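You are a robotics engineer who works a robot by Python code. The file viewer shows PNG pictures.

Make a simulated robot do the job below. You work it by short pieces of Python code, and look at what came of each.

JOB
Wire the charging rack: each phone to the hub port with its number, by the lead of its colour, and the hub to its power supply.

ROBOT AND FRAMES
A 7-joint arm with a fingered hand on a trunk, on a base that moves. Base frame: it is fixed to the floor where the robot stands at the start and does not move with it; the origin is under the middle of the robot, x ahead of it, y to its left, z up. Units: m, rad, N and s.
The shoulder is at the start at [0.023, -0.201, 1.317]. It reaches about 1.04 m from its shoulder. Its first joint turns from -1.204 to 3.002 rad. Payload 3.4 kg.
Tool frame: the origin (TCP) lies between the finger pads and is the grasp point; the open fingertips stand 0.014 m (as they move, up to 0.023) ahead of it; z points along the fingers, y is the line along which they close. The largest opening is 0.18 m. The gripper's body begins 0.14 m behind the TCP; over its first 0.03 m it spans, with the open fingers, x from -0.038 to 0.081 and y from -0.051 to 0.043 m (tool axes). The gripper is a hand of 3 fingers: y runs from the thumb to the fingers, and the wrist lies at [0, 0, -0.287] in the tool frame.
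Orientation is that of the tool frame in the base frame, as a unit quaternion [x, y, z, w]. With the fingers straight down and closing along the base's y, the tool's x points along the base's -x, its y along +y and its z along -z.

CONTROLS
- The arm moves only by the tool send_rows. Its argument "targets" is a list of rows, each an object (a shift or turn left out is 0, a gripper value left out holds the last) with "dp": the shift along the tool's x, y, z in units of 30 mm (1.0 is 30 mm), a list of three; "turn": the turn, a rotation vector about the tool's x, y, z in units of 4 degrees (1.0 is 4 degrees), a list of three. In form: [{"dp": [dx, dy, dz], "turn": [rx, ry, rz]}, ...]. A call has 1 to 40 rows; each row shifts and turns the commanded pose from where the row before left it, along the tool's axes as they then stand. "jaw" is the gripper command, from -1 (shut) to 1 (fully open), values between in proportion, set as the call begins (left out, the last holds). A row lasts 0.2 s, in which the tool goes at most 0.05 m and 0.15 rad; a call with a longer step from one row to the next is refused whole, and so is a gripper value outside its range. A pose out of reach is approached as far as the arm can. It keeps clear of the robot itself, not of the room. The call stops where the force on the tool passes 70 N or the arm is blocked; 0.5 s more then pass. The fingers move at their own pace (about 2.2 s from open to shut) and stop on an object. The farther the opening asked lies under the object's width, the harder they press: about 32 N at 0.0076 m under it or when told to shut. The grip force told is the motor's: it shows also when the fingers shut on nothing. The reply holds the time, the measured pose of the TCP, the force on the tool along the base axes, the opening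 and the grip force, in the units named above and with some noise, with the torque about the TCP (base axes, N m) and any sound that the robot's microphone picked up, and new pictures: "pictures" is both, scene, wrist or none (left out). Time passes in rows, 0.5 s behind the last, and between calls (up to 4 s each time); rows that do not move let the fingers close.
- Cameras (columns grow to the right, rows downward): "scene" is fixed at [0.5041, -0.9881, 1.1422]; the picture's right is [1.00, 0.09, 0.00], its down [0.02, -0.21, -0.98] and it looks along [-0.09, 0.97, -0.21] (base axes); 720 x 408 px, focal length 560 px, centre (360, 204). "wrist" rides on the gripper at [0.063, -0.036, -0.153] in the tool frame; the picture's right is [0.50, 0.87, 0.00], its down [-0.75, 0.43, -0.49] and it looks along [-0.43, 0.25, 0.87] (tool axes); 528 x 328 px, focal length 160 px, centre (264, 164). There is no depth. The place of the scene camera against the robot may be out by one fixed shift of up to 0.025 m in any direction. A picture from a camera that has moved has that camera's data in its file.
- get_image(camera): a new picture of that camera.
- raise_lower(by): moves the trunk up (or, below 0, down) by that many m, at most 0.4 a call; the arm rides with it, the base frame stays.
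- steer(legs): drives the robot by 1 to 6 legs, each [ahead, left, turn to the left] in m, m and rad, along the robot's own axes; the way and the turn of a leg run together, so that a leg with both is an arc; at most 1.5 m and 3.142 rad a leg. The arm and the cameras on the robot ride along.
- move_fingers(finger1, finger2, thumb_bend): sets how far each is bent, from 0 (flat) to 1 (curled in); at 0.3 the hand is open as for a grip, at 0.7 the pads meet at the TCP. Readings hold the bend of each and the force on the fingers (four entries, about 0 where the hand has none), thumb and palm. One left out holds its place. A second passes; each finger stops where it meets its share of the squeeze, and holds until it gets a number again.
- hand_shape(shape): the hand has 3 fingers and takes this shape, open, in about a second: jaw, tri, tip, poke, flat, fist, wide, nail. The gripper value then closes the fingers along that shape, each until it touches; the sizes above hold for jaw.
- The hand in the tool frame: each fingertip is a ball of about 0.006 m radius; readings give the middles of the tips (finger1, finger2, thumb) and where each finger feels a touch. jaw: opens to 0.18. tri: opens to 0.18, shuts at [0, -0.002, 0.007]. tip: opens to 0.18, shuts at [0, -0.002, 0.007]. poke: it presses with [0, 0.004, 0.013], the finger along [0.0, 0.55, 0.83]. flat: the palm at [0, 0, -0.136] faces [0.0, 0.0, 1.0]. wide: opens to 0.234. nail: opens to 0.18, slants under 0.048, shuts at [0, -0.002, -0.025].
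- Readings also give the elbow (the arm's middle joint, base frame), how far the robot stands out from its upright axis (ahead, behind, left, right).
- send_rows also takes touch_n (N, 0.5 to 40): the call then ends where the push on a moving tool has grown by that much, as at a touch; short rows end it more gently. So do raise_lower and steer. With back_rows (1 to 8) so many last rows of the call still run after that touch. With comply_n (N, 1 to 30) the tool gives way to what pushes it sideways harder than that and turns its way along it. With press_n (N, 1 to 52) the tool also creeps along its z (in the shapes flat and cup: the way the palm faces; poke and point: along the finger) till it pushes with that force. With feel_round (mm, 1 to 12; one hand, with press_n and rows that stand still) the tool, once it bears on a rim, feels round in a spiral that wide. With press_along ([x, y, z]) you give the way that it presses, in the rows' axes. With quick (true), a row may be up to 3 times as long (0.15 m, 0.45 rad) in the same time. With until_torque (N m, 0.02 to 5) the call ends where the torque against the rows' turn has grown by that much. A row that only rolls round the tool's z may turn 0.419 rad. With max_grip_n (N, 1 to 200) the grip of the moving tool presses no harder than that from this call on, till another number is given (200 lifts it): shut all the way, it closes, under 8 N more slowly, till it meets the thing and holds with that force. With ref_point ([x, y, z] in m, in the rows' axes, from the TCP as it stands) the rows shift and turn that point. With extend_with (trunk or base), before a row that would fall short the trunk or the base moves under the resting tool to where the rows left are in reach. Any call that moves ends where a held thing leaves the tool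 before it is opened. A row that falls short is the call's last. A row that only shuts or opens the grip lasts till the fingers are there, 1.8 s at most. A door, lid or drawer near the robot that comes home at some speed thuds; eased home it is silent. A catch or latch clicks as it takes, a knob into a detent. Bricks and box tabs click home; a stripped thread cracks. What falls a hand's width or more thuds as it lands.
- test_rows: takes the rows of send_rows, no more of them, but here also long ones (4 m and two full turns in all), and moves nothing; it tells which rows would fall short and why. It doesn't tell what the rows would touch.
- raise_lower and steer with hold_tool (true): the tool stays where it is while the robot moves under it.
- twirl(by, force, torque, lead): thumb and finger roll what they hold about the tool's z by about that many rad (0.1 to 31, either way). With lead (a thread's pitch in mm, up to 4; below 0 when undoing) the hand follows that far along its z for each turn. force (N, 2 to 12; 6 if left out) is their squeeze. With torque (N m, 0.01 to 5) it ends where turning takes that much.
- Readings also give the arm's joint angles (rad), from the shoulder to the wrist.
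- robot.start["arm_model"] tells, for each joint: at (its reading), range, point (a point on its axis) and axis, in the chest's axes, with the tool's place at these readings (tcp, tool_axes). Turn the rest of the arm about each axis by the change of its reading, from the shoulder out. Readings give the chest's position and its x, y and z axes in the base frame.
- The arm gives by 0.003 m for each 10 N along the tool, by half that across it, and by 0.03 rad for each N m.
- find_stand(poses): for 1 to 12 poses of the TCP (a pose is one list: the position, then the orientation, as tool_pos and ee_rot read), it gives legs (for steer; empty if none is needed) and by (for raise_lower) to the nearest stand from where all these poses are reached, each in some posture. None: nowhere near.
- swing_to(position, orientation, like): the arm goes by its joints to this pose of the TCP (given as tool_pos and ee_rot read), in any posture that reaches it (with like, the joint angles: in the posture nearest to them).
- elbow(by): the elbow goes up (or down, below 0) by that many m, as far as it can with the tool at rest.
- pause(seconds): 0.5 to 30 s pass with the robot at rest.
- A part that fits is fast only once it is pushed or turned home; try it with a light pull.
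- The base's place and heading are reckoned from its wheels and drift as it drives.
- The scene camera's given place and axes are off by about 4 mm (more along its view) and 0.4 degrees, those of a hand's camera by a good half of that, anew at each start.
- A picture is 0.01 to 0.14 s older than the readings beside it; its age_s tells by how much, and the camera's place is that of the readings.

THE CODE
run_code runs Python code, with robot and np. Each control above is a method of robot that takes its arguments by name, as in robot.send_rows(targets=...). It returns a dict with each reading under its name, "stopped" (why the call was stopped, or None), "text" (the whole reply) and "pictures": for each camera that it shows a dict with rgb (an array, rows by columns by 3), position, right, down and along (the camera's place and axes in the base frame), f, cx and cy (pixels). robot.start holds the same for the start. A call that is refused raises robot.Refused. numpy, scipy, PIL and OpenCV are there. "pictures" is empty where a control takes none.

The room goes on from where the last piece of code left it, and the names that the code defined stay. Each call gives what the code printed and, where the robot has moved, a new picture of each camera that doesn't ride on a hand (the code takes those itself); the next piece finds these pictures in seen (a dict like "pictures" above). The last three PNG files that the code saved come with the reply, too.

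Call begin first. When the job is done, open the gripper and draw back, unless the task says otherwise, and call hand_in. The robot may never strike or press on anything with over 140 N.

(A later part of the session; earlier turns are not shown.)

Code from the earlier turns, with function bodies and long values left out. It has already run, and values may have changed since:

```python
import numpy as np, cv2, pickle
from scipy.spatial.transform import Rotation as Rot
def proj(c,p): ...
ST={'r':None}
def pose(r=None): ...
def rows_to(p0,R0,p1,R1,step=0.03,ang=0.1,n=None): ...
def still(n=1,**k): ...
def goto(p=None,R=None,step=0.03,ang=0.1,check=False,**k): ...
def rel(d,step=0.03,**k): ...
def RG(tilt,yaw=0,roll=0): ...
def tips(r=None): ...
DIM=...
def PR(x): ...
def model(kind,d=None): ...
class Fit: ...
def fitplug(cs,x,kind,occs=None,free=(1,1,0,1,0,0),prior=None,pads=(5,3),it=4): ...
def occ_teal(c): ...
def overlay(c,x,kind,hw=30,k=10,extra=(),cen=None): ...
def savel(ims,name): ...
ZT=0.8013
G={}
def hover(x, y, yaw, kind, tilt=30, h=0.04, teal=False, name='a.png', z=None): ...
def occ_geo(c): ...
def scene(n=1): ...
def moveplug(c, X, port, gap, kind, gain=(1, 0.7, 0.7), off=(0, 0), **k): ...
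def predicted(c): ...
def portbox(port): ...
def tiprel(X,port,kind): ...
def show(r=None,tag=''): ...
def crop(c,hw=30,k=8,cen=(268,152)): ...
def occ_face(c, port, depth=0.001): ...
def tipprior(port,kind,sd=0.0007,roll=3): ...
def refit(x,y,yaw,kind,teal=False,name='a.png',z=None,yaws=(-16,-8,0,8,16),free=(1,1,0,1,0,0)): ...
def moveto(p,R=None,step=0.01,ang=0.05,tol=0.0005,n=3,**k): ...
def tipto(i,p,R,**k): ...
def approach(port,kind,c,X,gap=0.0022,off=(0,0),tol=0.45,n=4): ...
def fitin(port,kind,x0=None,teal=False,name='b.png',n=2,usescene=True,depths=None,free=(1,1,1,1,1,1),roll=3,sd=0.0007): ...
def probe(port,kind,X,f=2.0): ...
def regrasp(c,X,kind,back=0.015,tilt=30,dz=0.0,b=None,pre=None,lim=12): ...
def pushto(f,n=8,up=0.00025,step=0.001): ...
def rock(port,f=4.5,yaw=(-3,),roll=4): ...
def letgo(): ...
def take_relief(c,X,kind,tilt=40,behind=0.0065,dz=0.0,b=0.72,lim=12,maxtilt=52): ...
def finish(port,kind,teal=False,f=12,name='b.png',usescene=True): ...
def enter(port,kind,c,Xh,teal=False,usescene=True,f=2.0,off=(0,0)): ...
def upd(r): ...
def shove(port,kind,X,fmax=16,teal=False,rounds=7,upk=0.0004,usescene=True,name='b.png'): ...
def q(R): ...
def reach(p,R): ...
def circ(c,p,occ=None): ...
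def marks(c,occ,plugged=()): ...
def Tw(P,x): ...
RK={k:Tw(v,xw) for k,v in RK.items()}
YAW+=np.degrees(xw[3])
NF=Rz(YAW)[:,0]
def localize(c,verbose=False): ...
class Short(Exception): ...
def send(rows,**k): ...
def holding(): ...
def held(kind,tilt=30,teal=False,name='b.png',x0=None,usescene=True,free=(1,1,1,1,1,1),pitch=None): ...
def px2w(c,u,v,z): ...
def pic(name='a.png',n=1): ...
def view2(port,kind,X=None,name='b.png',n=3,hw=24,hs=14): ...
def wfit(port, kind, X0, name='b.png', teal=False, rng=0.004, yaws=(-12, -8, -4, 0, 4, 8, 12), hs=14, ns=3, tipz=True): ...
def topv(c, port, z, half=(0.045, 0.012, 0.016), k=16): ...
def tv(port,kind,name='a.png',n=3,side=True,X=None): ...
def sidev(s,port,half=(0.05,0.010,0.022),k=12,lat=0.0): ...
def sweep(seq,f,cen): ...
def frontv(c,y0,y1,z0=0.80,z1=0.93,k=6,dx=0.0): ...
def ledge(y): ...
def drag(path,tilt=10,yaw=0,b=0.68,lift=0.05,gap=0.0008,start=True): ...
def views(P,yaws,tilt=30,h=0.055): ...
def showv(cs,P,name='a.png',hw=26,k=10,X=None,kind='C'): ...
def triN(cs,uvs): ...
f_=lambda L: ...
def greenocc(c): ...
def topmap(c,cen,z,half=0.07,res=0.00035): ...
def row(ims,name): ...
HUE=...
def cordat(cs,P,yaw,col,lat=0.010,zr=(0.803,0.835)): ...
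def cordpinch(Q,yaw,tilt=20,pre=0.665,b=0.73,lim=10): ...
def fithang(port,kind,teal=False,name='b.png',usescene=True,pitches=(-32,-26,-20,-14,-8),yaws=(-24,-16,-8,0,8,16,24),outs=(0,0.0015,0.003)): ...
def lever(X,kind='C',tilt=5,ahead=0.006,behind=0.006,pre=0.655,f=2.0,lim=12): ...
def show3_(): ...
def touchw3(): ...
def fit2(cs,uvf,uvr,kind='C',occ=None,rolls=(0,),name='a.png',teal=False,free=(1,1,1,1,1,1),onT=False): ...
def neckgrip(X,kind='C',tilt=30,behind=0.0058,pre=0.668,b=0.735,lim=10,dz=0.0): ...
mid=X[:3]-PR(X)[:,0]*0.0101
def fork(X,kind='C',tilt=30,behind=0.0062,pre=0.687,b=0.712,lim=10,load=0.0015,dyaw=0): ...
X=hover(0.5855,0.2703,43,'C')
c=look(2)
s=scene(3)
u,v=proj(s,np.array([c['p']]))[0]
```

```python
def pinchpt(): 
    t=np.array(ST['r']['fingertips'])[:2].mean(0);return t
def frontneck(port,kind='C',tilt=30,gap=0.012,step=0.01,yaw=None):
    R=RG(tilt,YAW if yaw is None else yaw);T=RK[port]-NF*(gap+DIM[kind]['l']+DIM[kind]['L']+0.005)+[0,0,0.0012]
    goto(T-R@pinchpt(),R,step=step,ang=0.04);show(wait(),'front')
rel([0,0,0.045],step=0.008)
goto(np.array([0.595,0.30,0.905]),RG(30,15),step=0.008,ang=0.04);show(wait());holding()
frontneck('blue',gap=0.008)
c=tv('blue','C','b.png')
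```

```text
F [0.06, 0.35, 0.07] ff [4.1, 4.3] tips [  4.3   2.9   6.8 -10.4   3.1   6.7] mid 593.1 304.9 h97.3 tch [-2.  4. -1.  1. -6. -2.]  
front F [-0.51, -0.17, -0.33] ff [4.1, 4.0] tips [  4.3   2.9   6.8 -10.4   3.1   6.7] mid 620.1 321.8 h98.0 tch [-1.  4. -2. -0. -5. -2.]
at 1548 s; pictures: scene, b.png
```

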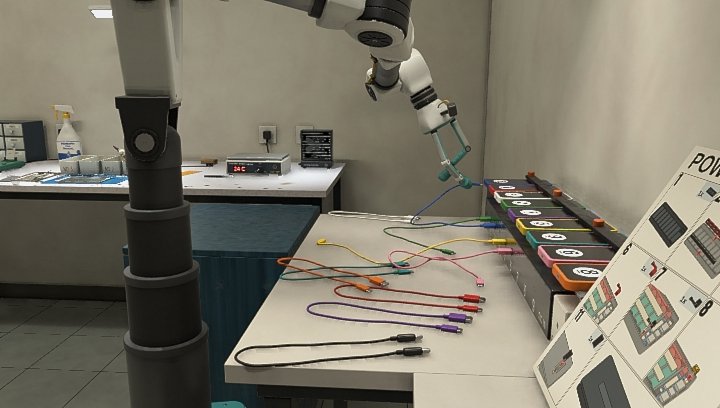

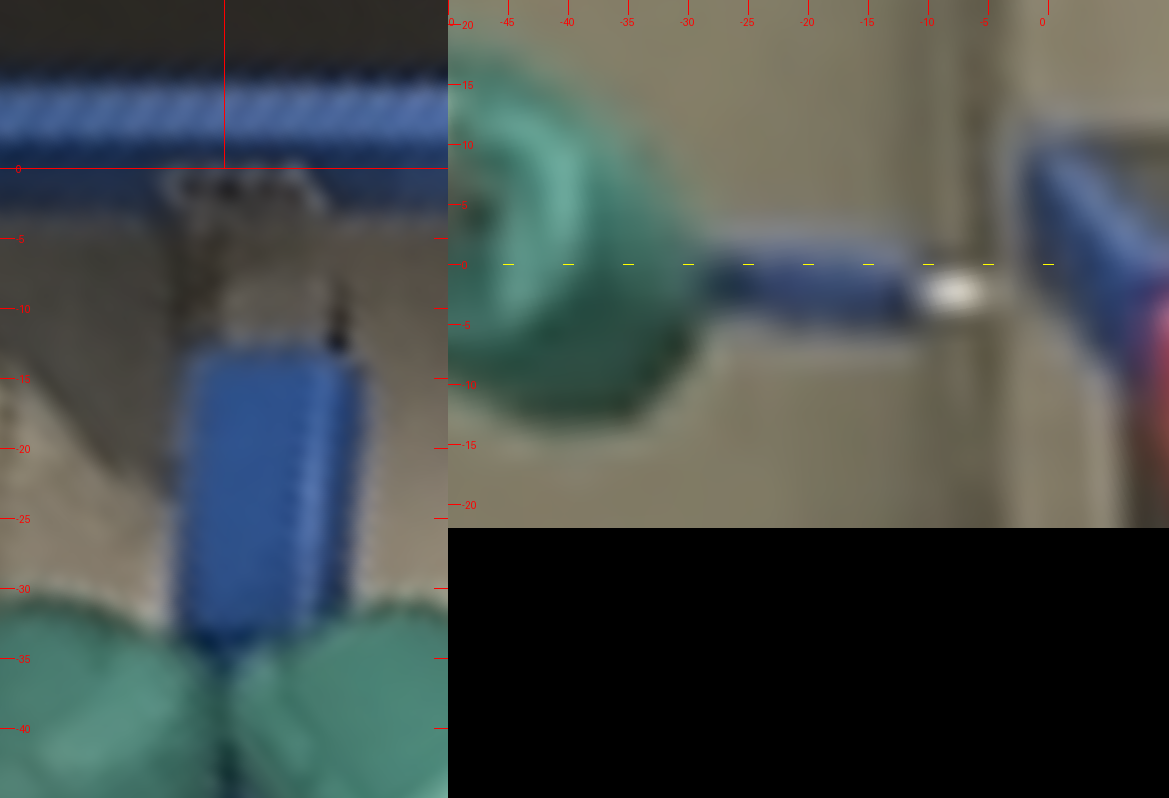

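```python
def heldn(port,kind='C',tilt=30,teal=False,name='b.png',usescene=True,x0=None,wide=True,free=(1,1,1,1,1,1)):
    s=scene(3);c=localize(look(3));M=model(kind);L=DIM[kind]['L']
    cs=[c,s] if usescene else [c];occs=[(occ_geo(c) if teal else occ_teal(c))|occ_face(c,port,0.0),(occ_geo_s(s,c) if teal else occ_teal(s))|occ_face(s,port,0.0)][:len(cs)]
    mid=c['p']+c['R']@pinchpt()-[0,0,0.001];e=Rot.from_matrix(c['R']@RG(tilt).T).as_euler('ZYX',degrees=True)
    if x0 is None:
        mk=lambda b,a,p:np.r_[mid+PR([0,0,0,e[0]+a,e[1]+p,0])[:,0]*(L+b),e[0]+a,e[1]+p,e[2]]
        Fs=[Fit(cc,mk(0.005,0,0),kind,o,9) for cc,o in zip(cs,occs)]
        cst=lambda q:sum(np.minimum(F.res(mk(*q),M)**2,16).sum() for F in Fs)
        q=min([(0.005,a,p) for a in range(-24,25,6) for p in (range(-24,25,6) if usescene else (0,))],key=cst)
        q=min([(b,q[1]+a,q[2]+p) for b in (0.003,0.0045,0.006,0.0075) for a in (-3,0,3) for p in ((-3,0,3) if usescene else (0,))],key=cst);x0=mk(*q)
    r0=x0[5]
    def prior(x):
        q=PR(x).T@(mid-x[:3]);return np.array([q[1]/0.001,q[2]/0.0012,(x[5]-r0)/8])*1.5
    X,rms=fitplug(cs,x0,kind,occs,free=free,prior=prior,pads=(4,3))
    print('heldn tip',tiprel(X,port,kind).round(1),X[3:].round(1),'rms %.2f'%rms,'pinch',(PR(X).T@(mid-X[:3])*1000).round(1))
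    savel([overlay(c,X,kind,hw=26,k=11,extra=[portbox(port)]),overlay(s,X,kind,hw=14 if RK[port][1]>0 else 24,k=20 if RK[port][1]>0 else 12,extra=[portbox(port)])],name);G['rel']=(c['R'].T@(X[:3]-c['p']),c['R'].T@PR(X));return c,X
c,X=heldn('blue',name='a.png')
moveplug(c,X,'blue',0.004,'C',gain=(1,1,0.8));show(wait())
c=localize(look(2));c,X=heldn('blue',x0=predicted(c))
c=tv('blue','C','m.png')
```

```text
heldn tip [-6.  -2.7 -1.9] [-2.3  3.1 -4.8] rms 0.31 pinch [-25.8   1.    0.2]
 F [-0.02, 0.17, 0.32] ff [4.1, 4.2] tips [  4.3   2.9   6.8 -10.4   3.1   6.7] mid 622.4 323.3 h98.1 tch [-1.  4. -2.  1. -5. -2.]  
heldn tip [-3.8 -0.6 -0.7] [ 0.8  0.9 -2.7] rms 0.28 pinch [-25.8   1.    0.1]
at 1550 s; pictures: scene, a.png, b.png, m.png
```

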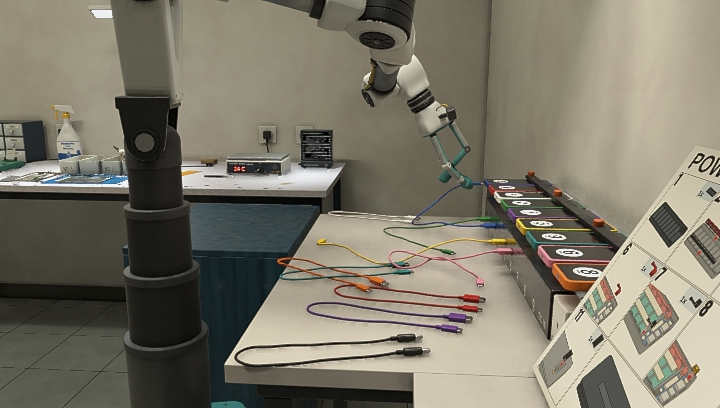

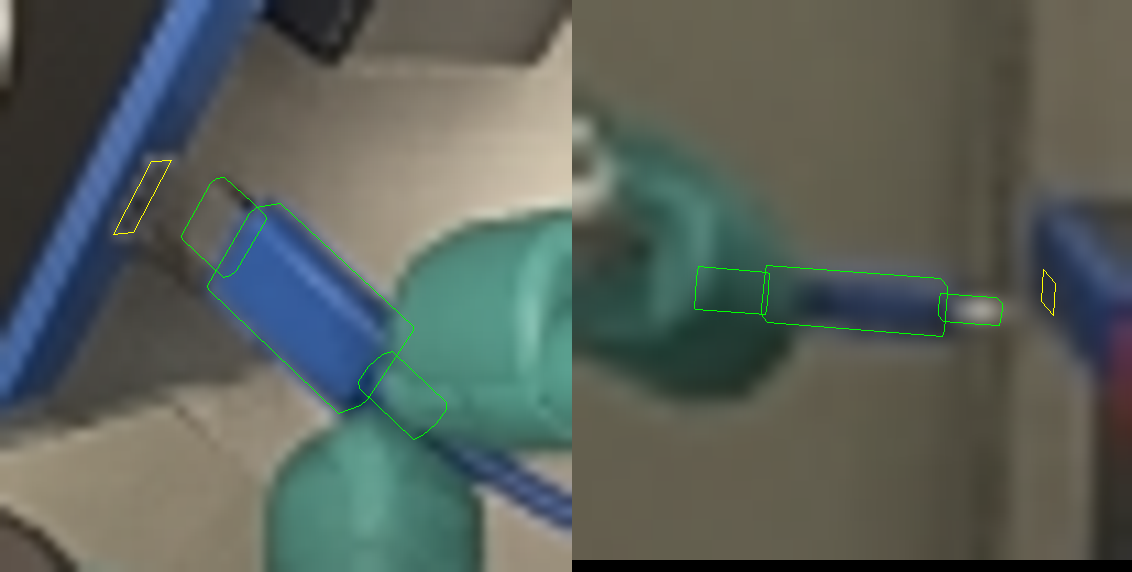

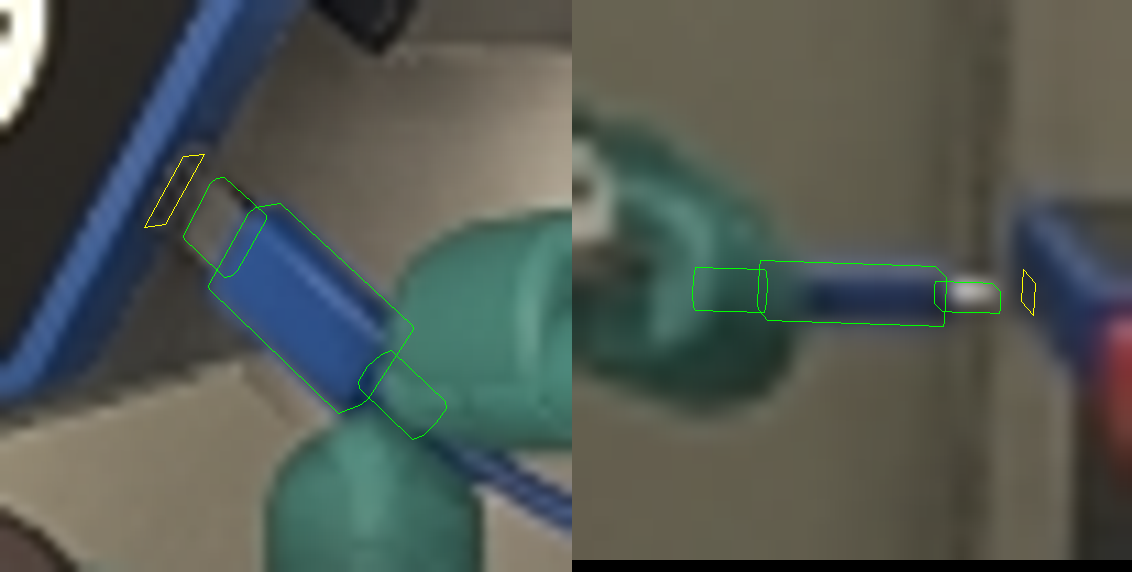

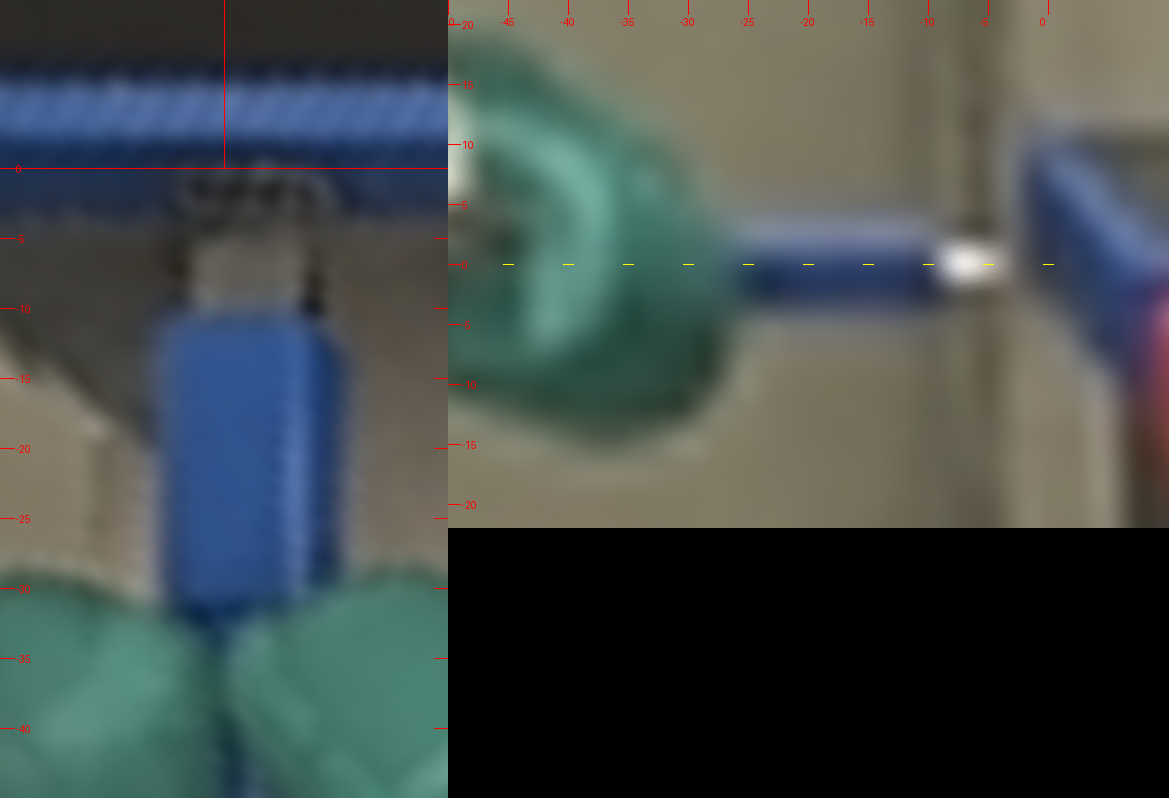

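```python
c,X=approach('blue','C',c,X,gap=0.0015,tol=0.5)
probe('blue','C',X,2.0)
c,X=fitin('blue','C',None,depths=[0,.001,.002])
c_=tv('blue','C','m.png')
```

```text
appr [-1.8  0.4  1.1]
appr [-0.7 -0.1 -0.2]
touch F [-1.02, 0.44, -0.56] ff [3.8, 4.3] tips [ 1.2  4.9  5.6 -9.   3.8  6.7] mid 626.0 323.5 h96.5 tch [ 4.  2. -4.  3. -1. -4.]  
more F [-2.92, 0.01, -0.49] ff [4.0, 5.2] tips [ 1.2  4.9  5.6 -9.   3.8  6.7] mid 626.7 323.6 h98.1 tch [ 2.  2. -5.  3. -1. -6.]  
fit [ -1.7 -11.3  -0.2] rms 0.33 tip [0.1 0.3 0.1]
at 1556 s; pictures: scene, b.png, m.png
```

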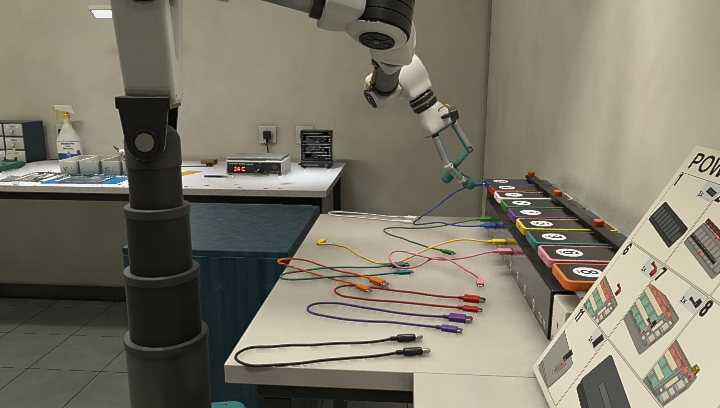

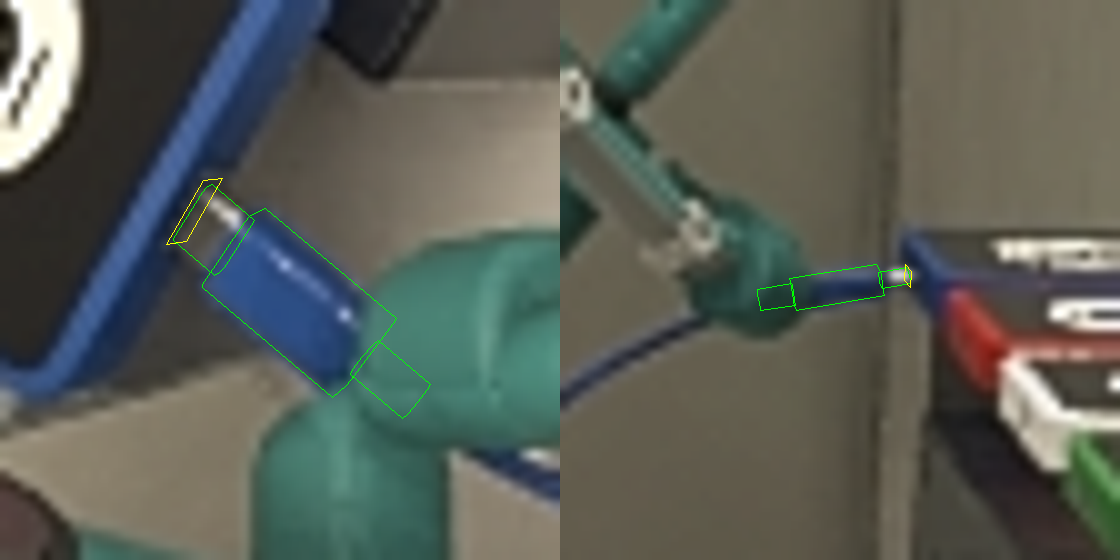

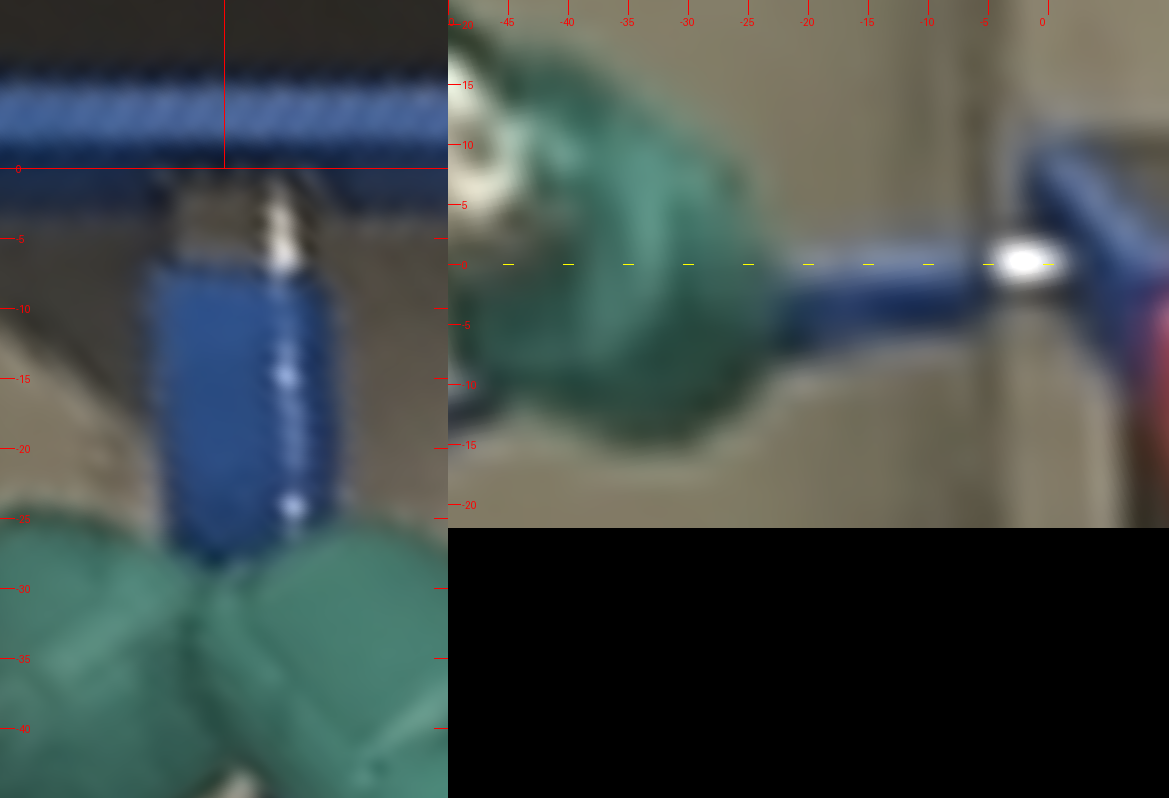

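```python
rel([0,0,0.003],step=0.001);show(wait());rel([0,0,0.0028],step=0.001);show(wait())
c,X=fitin('blue','C',None,depths=[0,.001,.002])
c_=tv('blue','C','m.png')
```

```text
!! stopped in row 3: the held thing left the tool; the commanded pose is now the measured one
 F [-0.15, 0.02, -0.09] ff [0.0, 0.1] tips [ 4.8  1.5  4.1 -5.8  2.   5.3] mid 629.8 320.5 h102.8 tch [nan nan nan nan nan nan]  
 F [-0.05, 0.07, -0.03] ff [0.1, 0.1] tips [ 4.8  1.5  4.1 -5.8  2.   5.3] mid 629.5 320.3 h106.2 tch [nan nan nan nan nan nan]  
fit [-10.5   2.7  -0.2] rms 0.37 tip [ 0.5 -0.1 -0.2]
at 1559 s; pictures: scene, b.png, m.png
```

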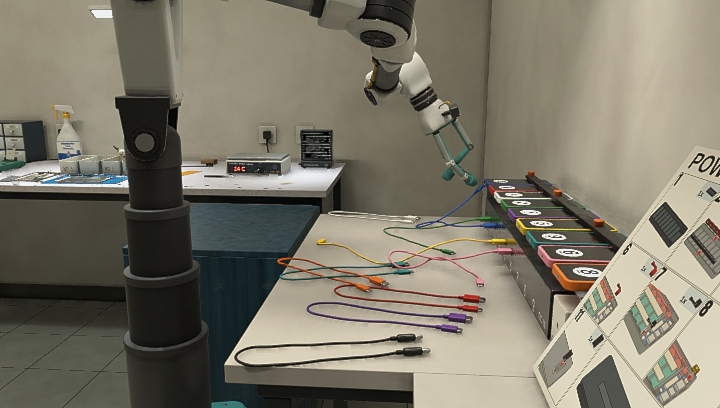

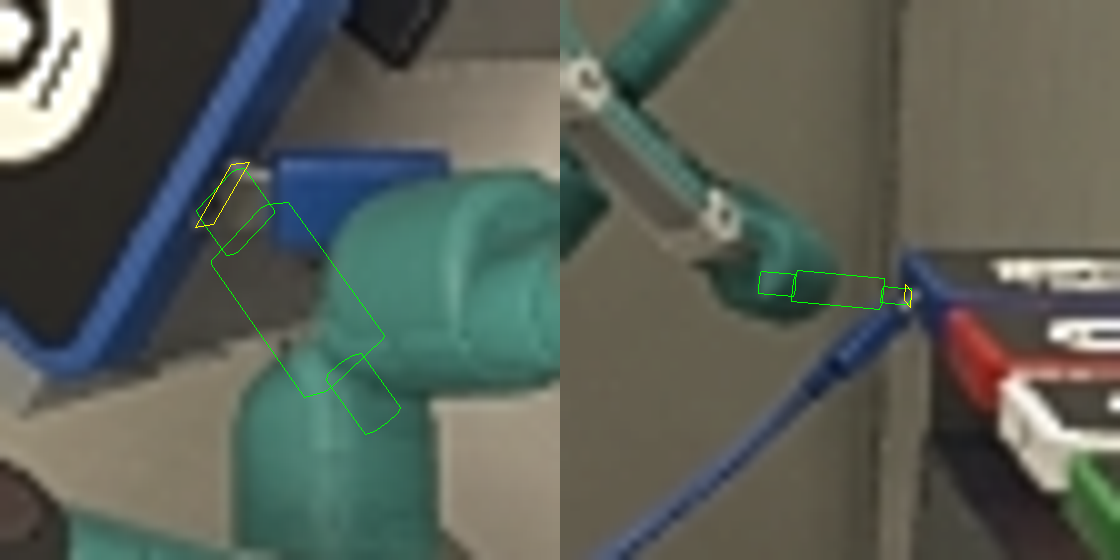

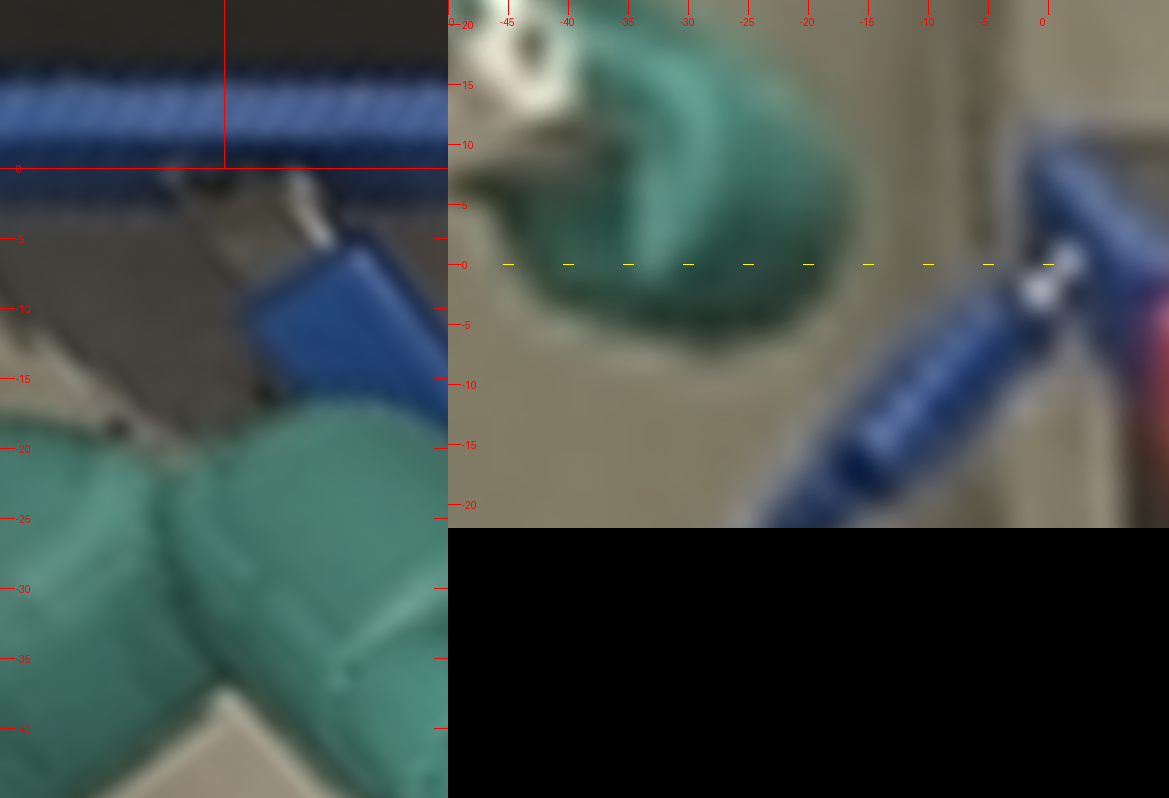

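```python
rel([-0.004,0,0.008],step=0.004);fing(0.6)
goto(np.array([0.612,0.312,0.915]),RG(50,12),step=0.008,ang=0.05);still(2)
def fitlean(port,kind,teal=False,name='b.png',usescene=True,pitches=range(-56,1,7),yaws=range(-32,33,8),depths=(0,0.001),roll=5,sd=0.0012):
    s=scene(3);c=localize(look(3));M=model(kind);l=DIM[kind]['l']
    cs=[c,s] if usescene else [c];occs=[(occ_geo(c) if teal else occ_teal(c))|occ_face(c,port,0.0),(occ_geo_s(s,c) if teal else occ_teal(s))|occ_face(s,port,0.0)][:len(cs)]
    mk=lambda d,a,p:np.r_[RK[port]-PR([0,0,0,a,p,0])[:,0]*(l-d),a,p,0]
    res=[]
    for p in pitches:
        for a in yaws:
            x=mk(depths[0],a,p);Fs=[Fit(cc,x,kind,o,4) for cc,o in zip(cs,occs)]
            res.append((colscore(cs,occs,x,kind),a,p))
    res.sort(reverse=True);print(res[:3]);_,a,p=res[0]
    X,rms=fitplug(cs,mk(depths[-1],a,p),kind,occs,free=(1,1,1,1,1,1),prior=tipprior(port,kind,sd,roll),pads=(4,3));print('lean',X[3:].round(1),'rms %.2f'%rms,'tip',tiprel(X,port,kind).round(1))
    savel([overlay(c,X,kind,hw=28,k=10,extra=[portbox(port)]),overlay(s,X,kind,hw=18 if RK[port][1]>0 else 28,k=15 if RK[port][1]>0 else 10,extra=[portbox(port)])],name);return c,X
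def colscore(cs,occs,x,kind):
    # mean of the lead's hue over the body and neck, over all views
    D=DIM[kind];R=PR(x);P=[x[:3]+R@[-a*D['L'],b*D['W'],0] for a in np.linspace(0.08,0.92,7) for b in (-0.33,0,0.33)]+[x[:3]+R@[-D['L']-a,0,0] for a in (0.001,0.003,0.005,0.007)]
    tot=0
    for c,o in zip(cs,occs):
        uv=proj(c,np.array(P)).astype(np.float32);key='hue_'+G['col']
        if key not in c: c[key]=HUE[G['col']](c['rgb'].astype(np.float32)).astype(np.float32)/(c['rgb'].astype(np.float32).mean(-1)+20 if G['col'] not in('white','black') else 100)
        v=cv2.remap(c[key].astype(np.float32),uv[None,:,0],uv[None,:,1],cv2.INTER_LINEAR)[0];ok=~o[np.clip(uv[:,1].round().astype(int),0,o.shape[0]-1),np.clip(uv[:,0].round().astype(int),0,o.shape[1]-1)]
        tot+=v[ok].sum()/(ok.sum()+4)
    return round(float(tot),3)
G['col']='blue'
c,X=fitlean('blue','C')
```

```text
[(1.116, 32, -35), (1.085, 32, -42), (1.044, 24, -42)]
lean [ 34.2 -35.1  -6.8] rms 0.35 tip [-0.4 -0.1 -0.4]
at 1564 s; pictures: scene, b.png
```

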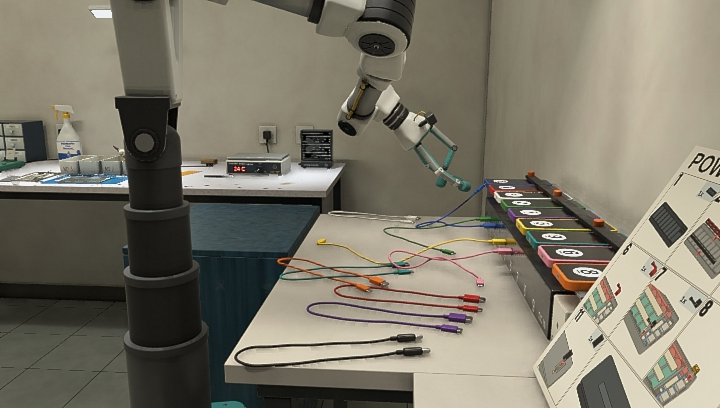

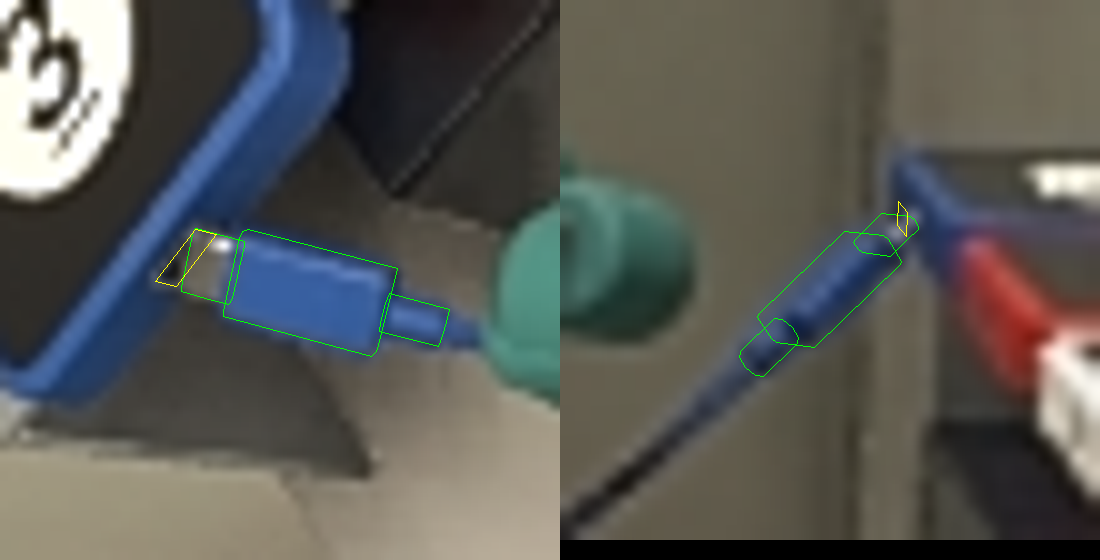

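```python
def takeneck(c,X,kind='C',t=35,behind=0.0052,dz=-0.0012,pre=0.672,b=0.72,lim=12,dyaw=0,maxtilt=70,usroll=1.0):
    t=min(t,maxtilt+X[4]);Rp=PR(np.r_[0,0,0,X[3]+dyaw,X[4],X[5]*usroll]);R=Rp@RG(t)
    T=X[:3]+PR(X)@[-(DIM[kind]['L']+behind),0,dz];pin=np.array([0,0.003,0.0068]);p1=T-R@pin;up=Rp@[-0.003,0,0.022]
    send(rows_to(c['p'],c['R'],p1+up,R,step=0.01,ang=0.05),max_grip_n=lim);fing(pre);still(2)
    c2=moveto(p1+up*0.55,R,step=0.004,tol=0.0006,n=2);c2=moveto(p1,R,step=0.003,tol=0.0007,n=2);G['c0']=look(1)
    fing(b);show(wait(),'neck');G['c1']=look(1);savel([crop(G['c0'],28,9),crop(G['c1'],28,9)],'a.png');return c2
print(reach(np.array([0.635,0.305,0.885]),PR([0,0,0,26,-35,-5])@RG(33)))
takeneck(c,X,t=33,dyaw=-8)
c=localize(look(2));X2=X.copy()
c,X=heldn('blue',x0=X2)
```

```text
every row is in reach
neck F [-1.24, -0.18, -0.03] ff [5.9, 6.6] tips [ 6.   4.   6.1 -7.4  4.4  5.7] mid 635.6 308.1 h77.7 tch [-2.  3.  1.  3. -3.  2.]  
heldn tip [-0.1  0.5 -0.3] [ 30.9 -34.  -10. ] rms 0.32 pinch [-27.4  -0.7  -1.4]
at 1572 s; pictures: scene, a.png, b.png
```

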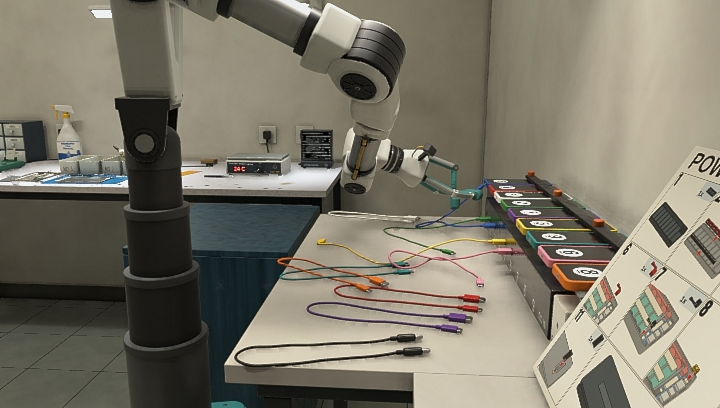

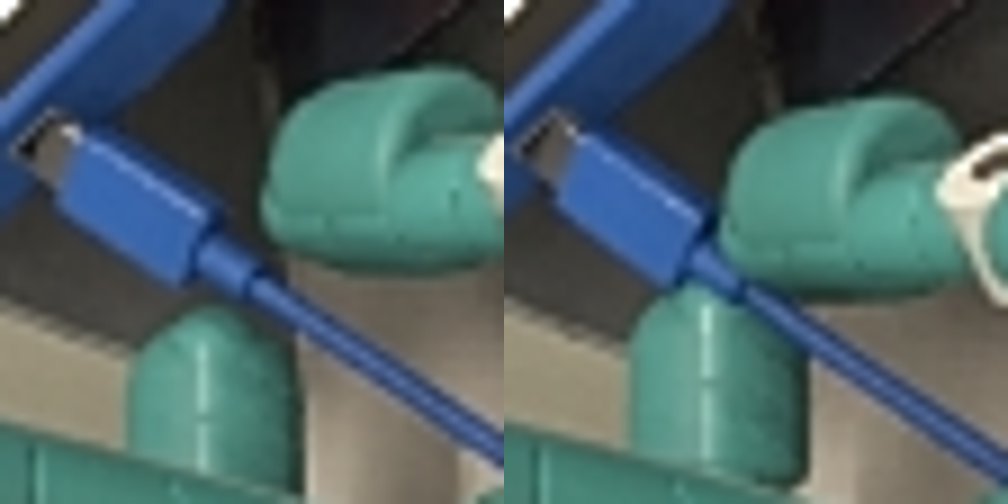

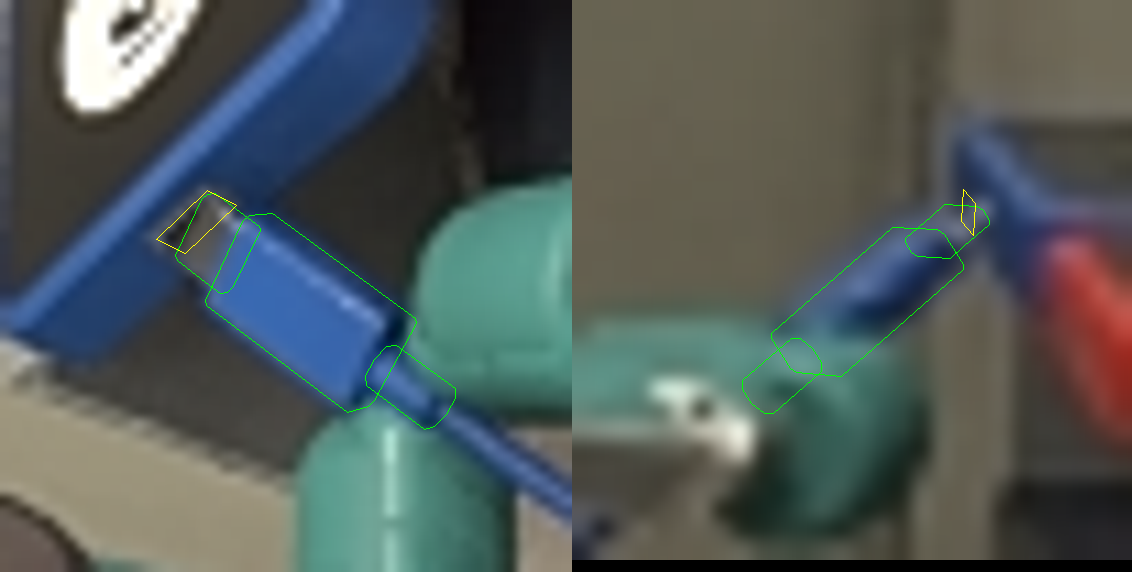

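```python
rel(-NF*0.004+[0,0,0.0005],step=0.002);wait();c=localize(look(1));X=predicted(c)
moveplug(c,X,'blue',0.005,'C',gain=(1,1,0.9));show(wait());holding()
c=localize(look(2));c,X=heldn('blue',x0=predicted(c))
c=tv('blue','C','m.png')
```

```text
!! stopped in row 17: the held thing left the tool; the commanded pose is now the measured one
 F [-0.34, -0.03, -0.02] ff [0.0, 0.0] tips [ 5.5  1.1  6.1 -1.3  0.8  3.7] mid 624.0 315.6 h93.6 tch [nan nan nan nan nan nan]  
Traceback (most recent call last):
  File "code176", line 2, in <module>
    moveplug(c,X,'blue',0.005,'C',gain=(1,1,0.9));show(wait());holding()
                                                               ~~~~~~~^^
  File "code90", line 4, in holding
    if not ok: raise Exception('not holding')
               ^^^^^^^^^^^^^^^^^^^^^^^^^^^^^^
Exception: not holding
at 1578 s; pictures: scene
```

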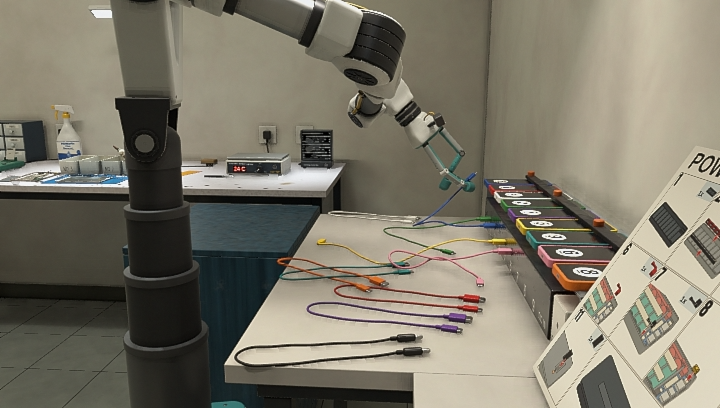

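```python
c=look(3);s=scene(3);u,v=proj(s,np.array([c['p']]))[0];savel([crop(c,40,8),crop(s,32,10,(int(u),int(v)))],'a.png');print(ST['r']['text'])
```

```text
t: 1578.1
tool_pos: [0.6212, 0.3175, 0.8992]
ee_rot: [0.683, -0.634, 0.247, -0.265]
force: [-0.2, -0.3, -0.8]
mean force: [-0.34, -0.03, -0.02]
moment: [0.01, 0.0, 0.02]
grip_width: 0.0525
grasp_force: 0.1
shape: fingers
bend: [0.71, 0.72, 1.0]
finger forces: [0.0, 0.0, 0.0, 0.0, 0.1, 0.0]
fingertips: [[0.0055, 0.0011, 0.0061], [-0.0013, 0.0008, 0.0037], [-0.0005, 0.0524, -0.0381]]
joint angles: [1.23, 0.038, -1.829, 1.454, 0.494, -1.433, -1.285]
elbow: [0.4127, -0.0522, 1.1821]
trunk travel left (down, up): [-0.428, 0.114]
robot x, y, heading: [-0.0047, 0.0304, 0.253]
stands out: [0.689, 0.287, 0.26, 0.27]
chest position: [0.0026, 0.0286, 1.3217]
chest axes: [[0.9685, 0.2488, -0.0112], [-0.2488, 0.9685, 0.0015], [0.0113, 0.0013, 0.9999]]
at 1579 s; pictures: a.png
```

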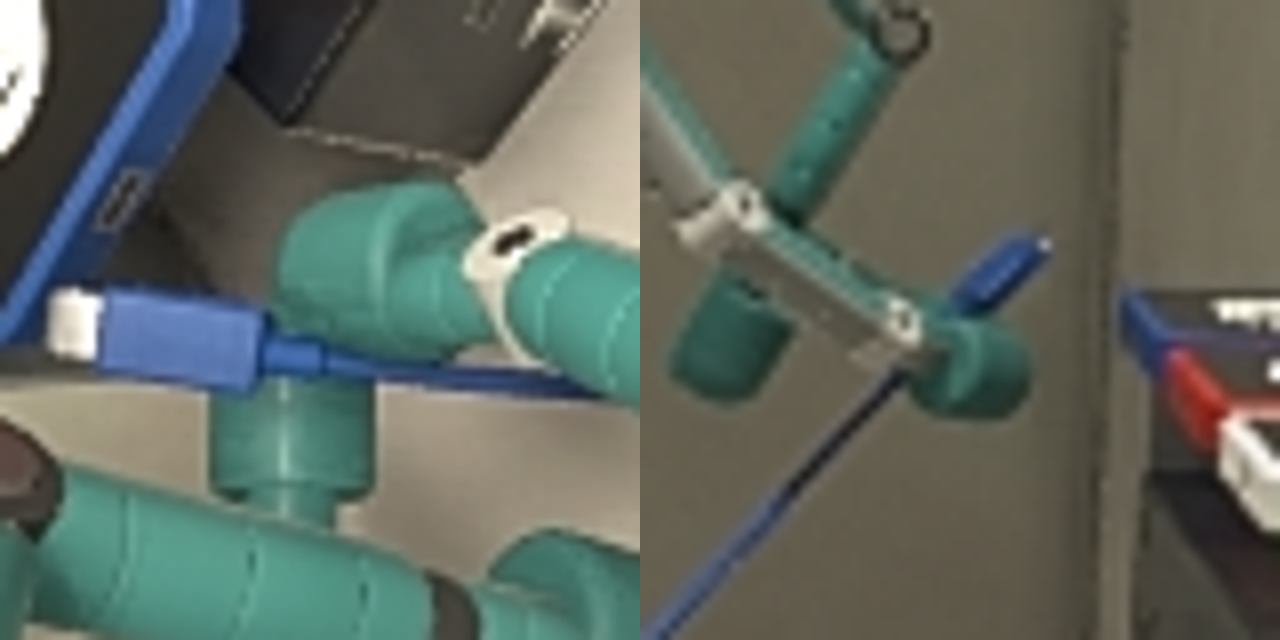

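```python
upd(robot.pause(seconds=3));s1=scene(2);p=pose()[0];u,v=proj(s1,np.array([p]))[0];i1=crop(s1,40,7,(int(u)-10,int(v)+10))
goto(p+[-0.015,-0.005,-0.03],step=0.005);still(2);s2=scene(2);i2=crop(s2,40,7,(int(u)-10,int(v)+10));c=look(2)
savel([i1,i2,crop(c,40,7)],'a.png');show()
```

```text
F [0.09, 0.03, -0.4] ff [0.0, 0.1] tips [ 5.5  1.1  6.1 -1.3  0.8  3.7] mid 610.7 311.2 h63.1 tch [nan nan nan nan nan nan]
at 1586 s; pictures: scene, a.png
```

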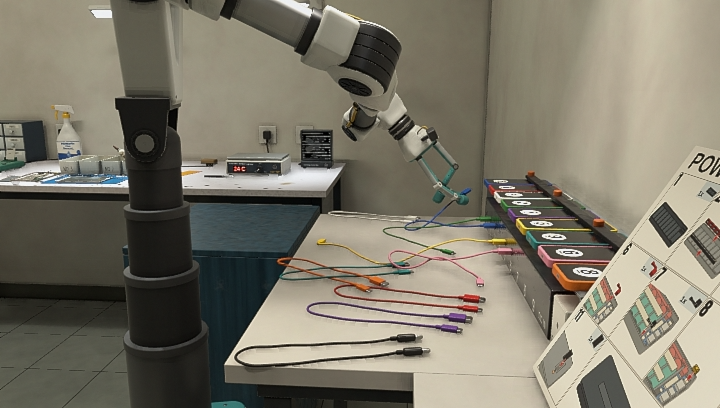

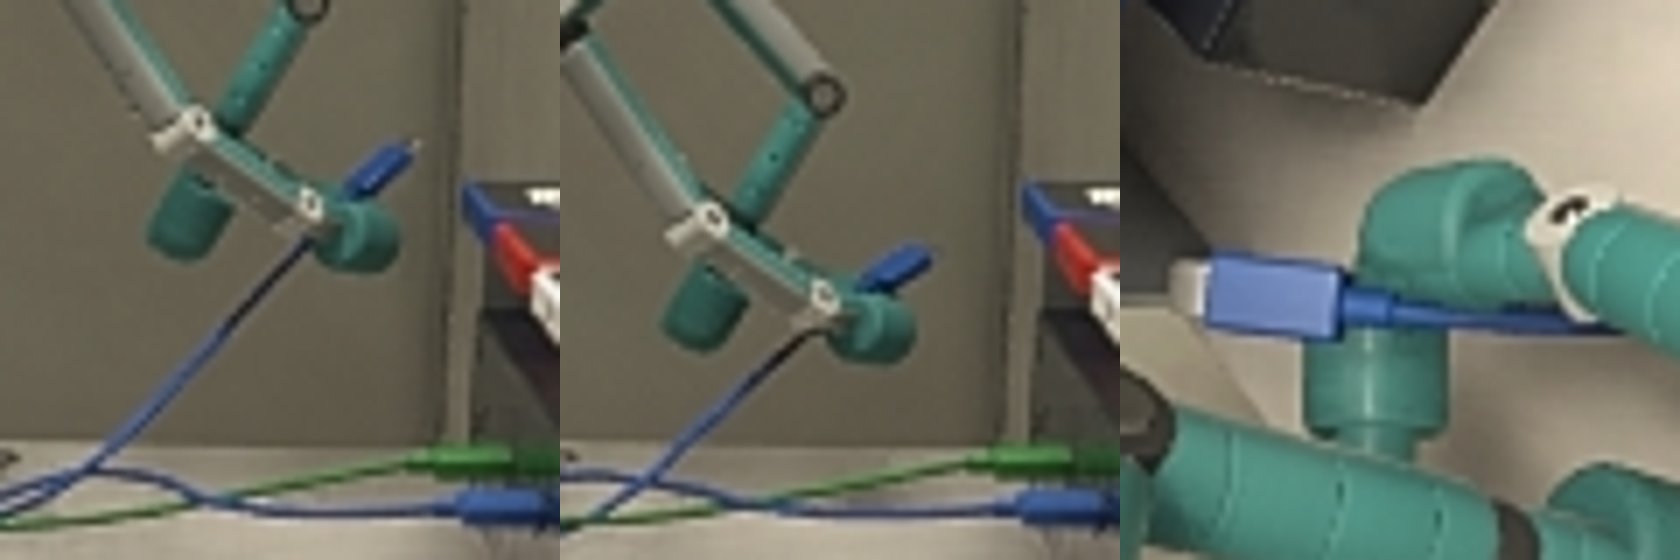

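```python
p=pose()[0];goto(p+[-0.025,-0.012,-0.025],RG(32,25),step=0.005,ang=0.04);still(1)
p=pose()[0];h=tips()[:2,2].mean()-ZT;goto(p+[-0.008,-0.004,0.013-h],step=0.004);show(wait());c=pic('a.png')
fing(0.62);still(1);rel([0,0,0.035],step=0.008);fing(0.6);still(1);c=pic('b.png')
```

```text
F [0.15, -0.17, 0.15] ff [0.0, 0.0] tips [ 5.5  1.1  6.1 -1.3  0.8  3.7] mid 576.4 295.0 h13.6 tch [nan nan nan nan nan nan]
at 1601 s; pictures: scene, a.png, b.png
```

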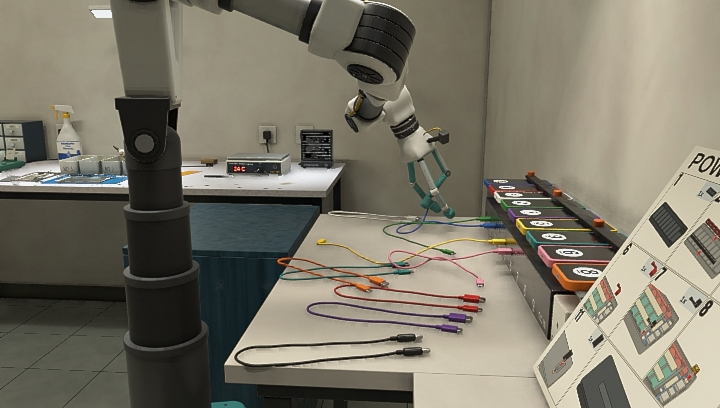

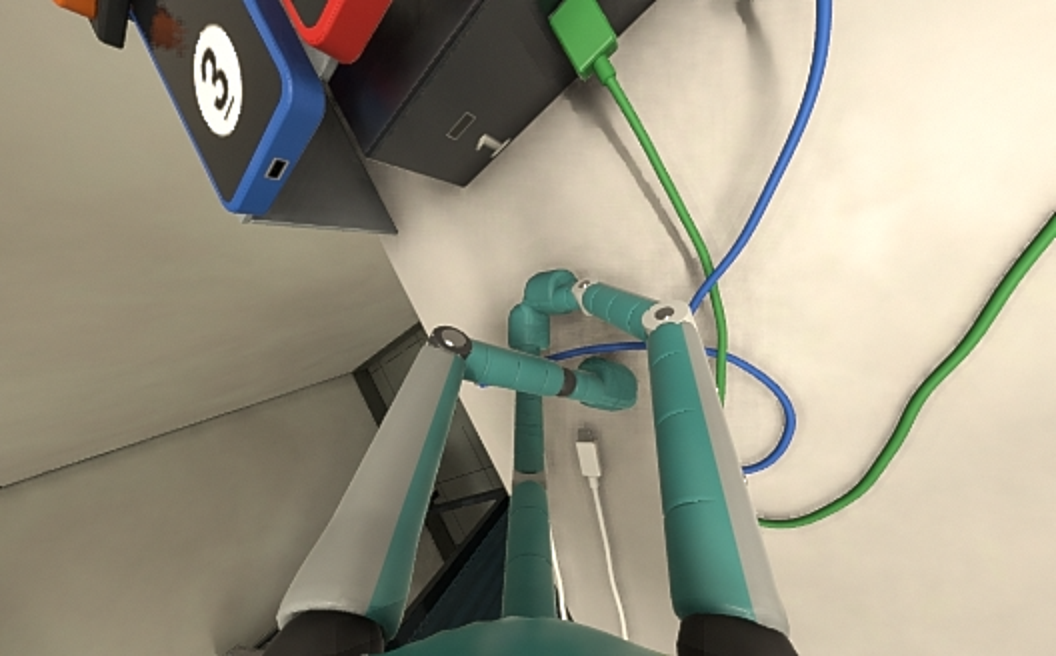

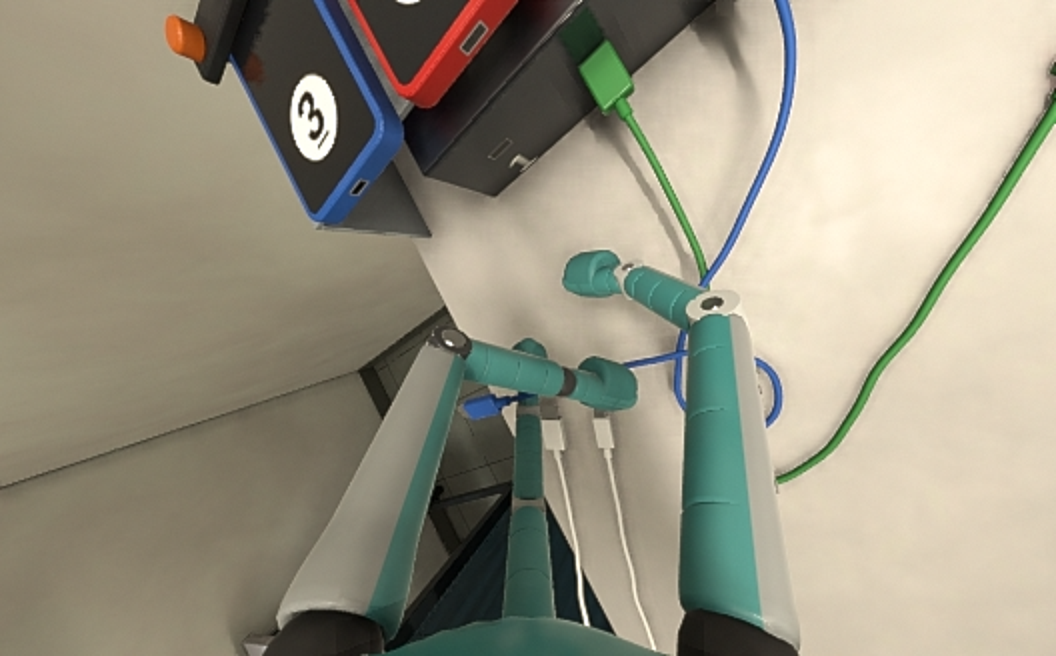

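```python
s=scene(3);u,v=proj(s,np.array([pose()[0]]))[0];savel([crop(s,45,10,(int(u)-10,int(v)))],'a.png');print(tips())
```

```text
[[0.5779 0.2701 0.84  ]
 [0.5569 0.316  0.8383]
 [0.5158 0.2691 0.858 ]]
at 1601 s; pictures: a.png
```

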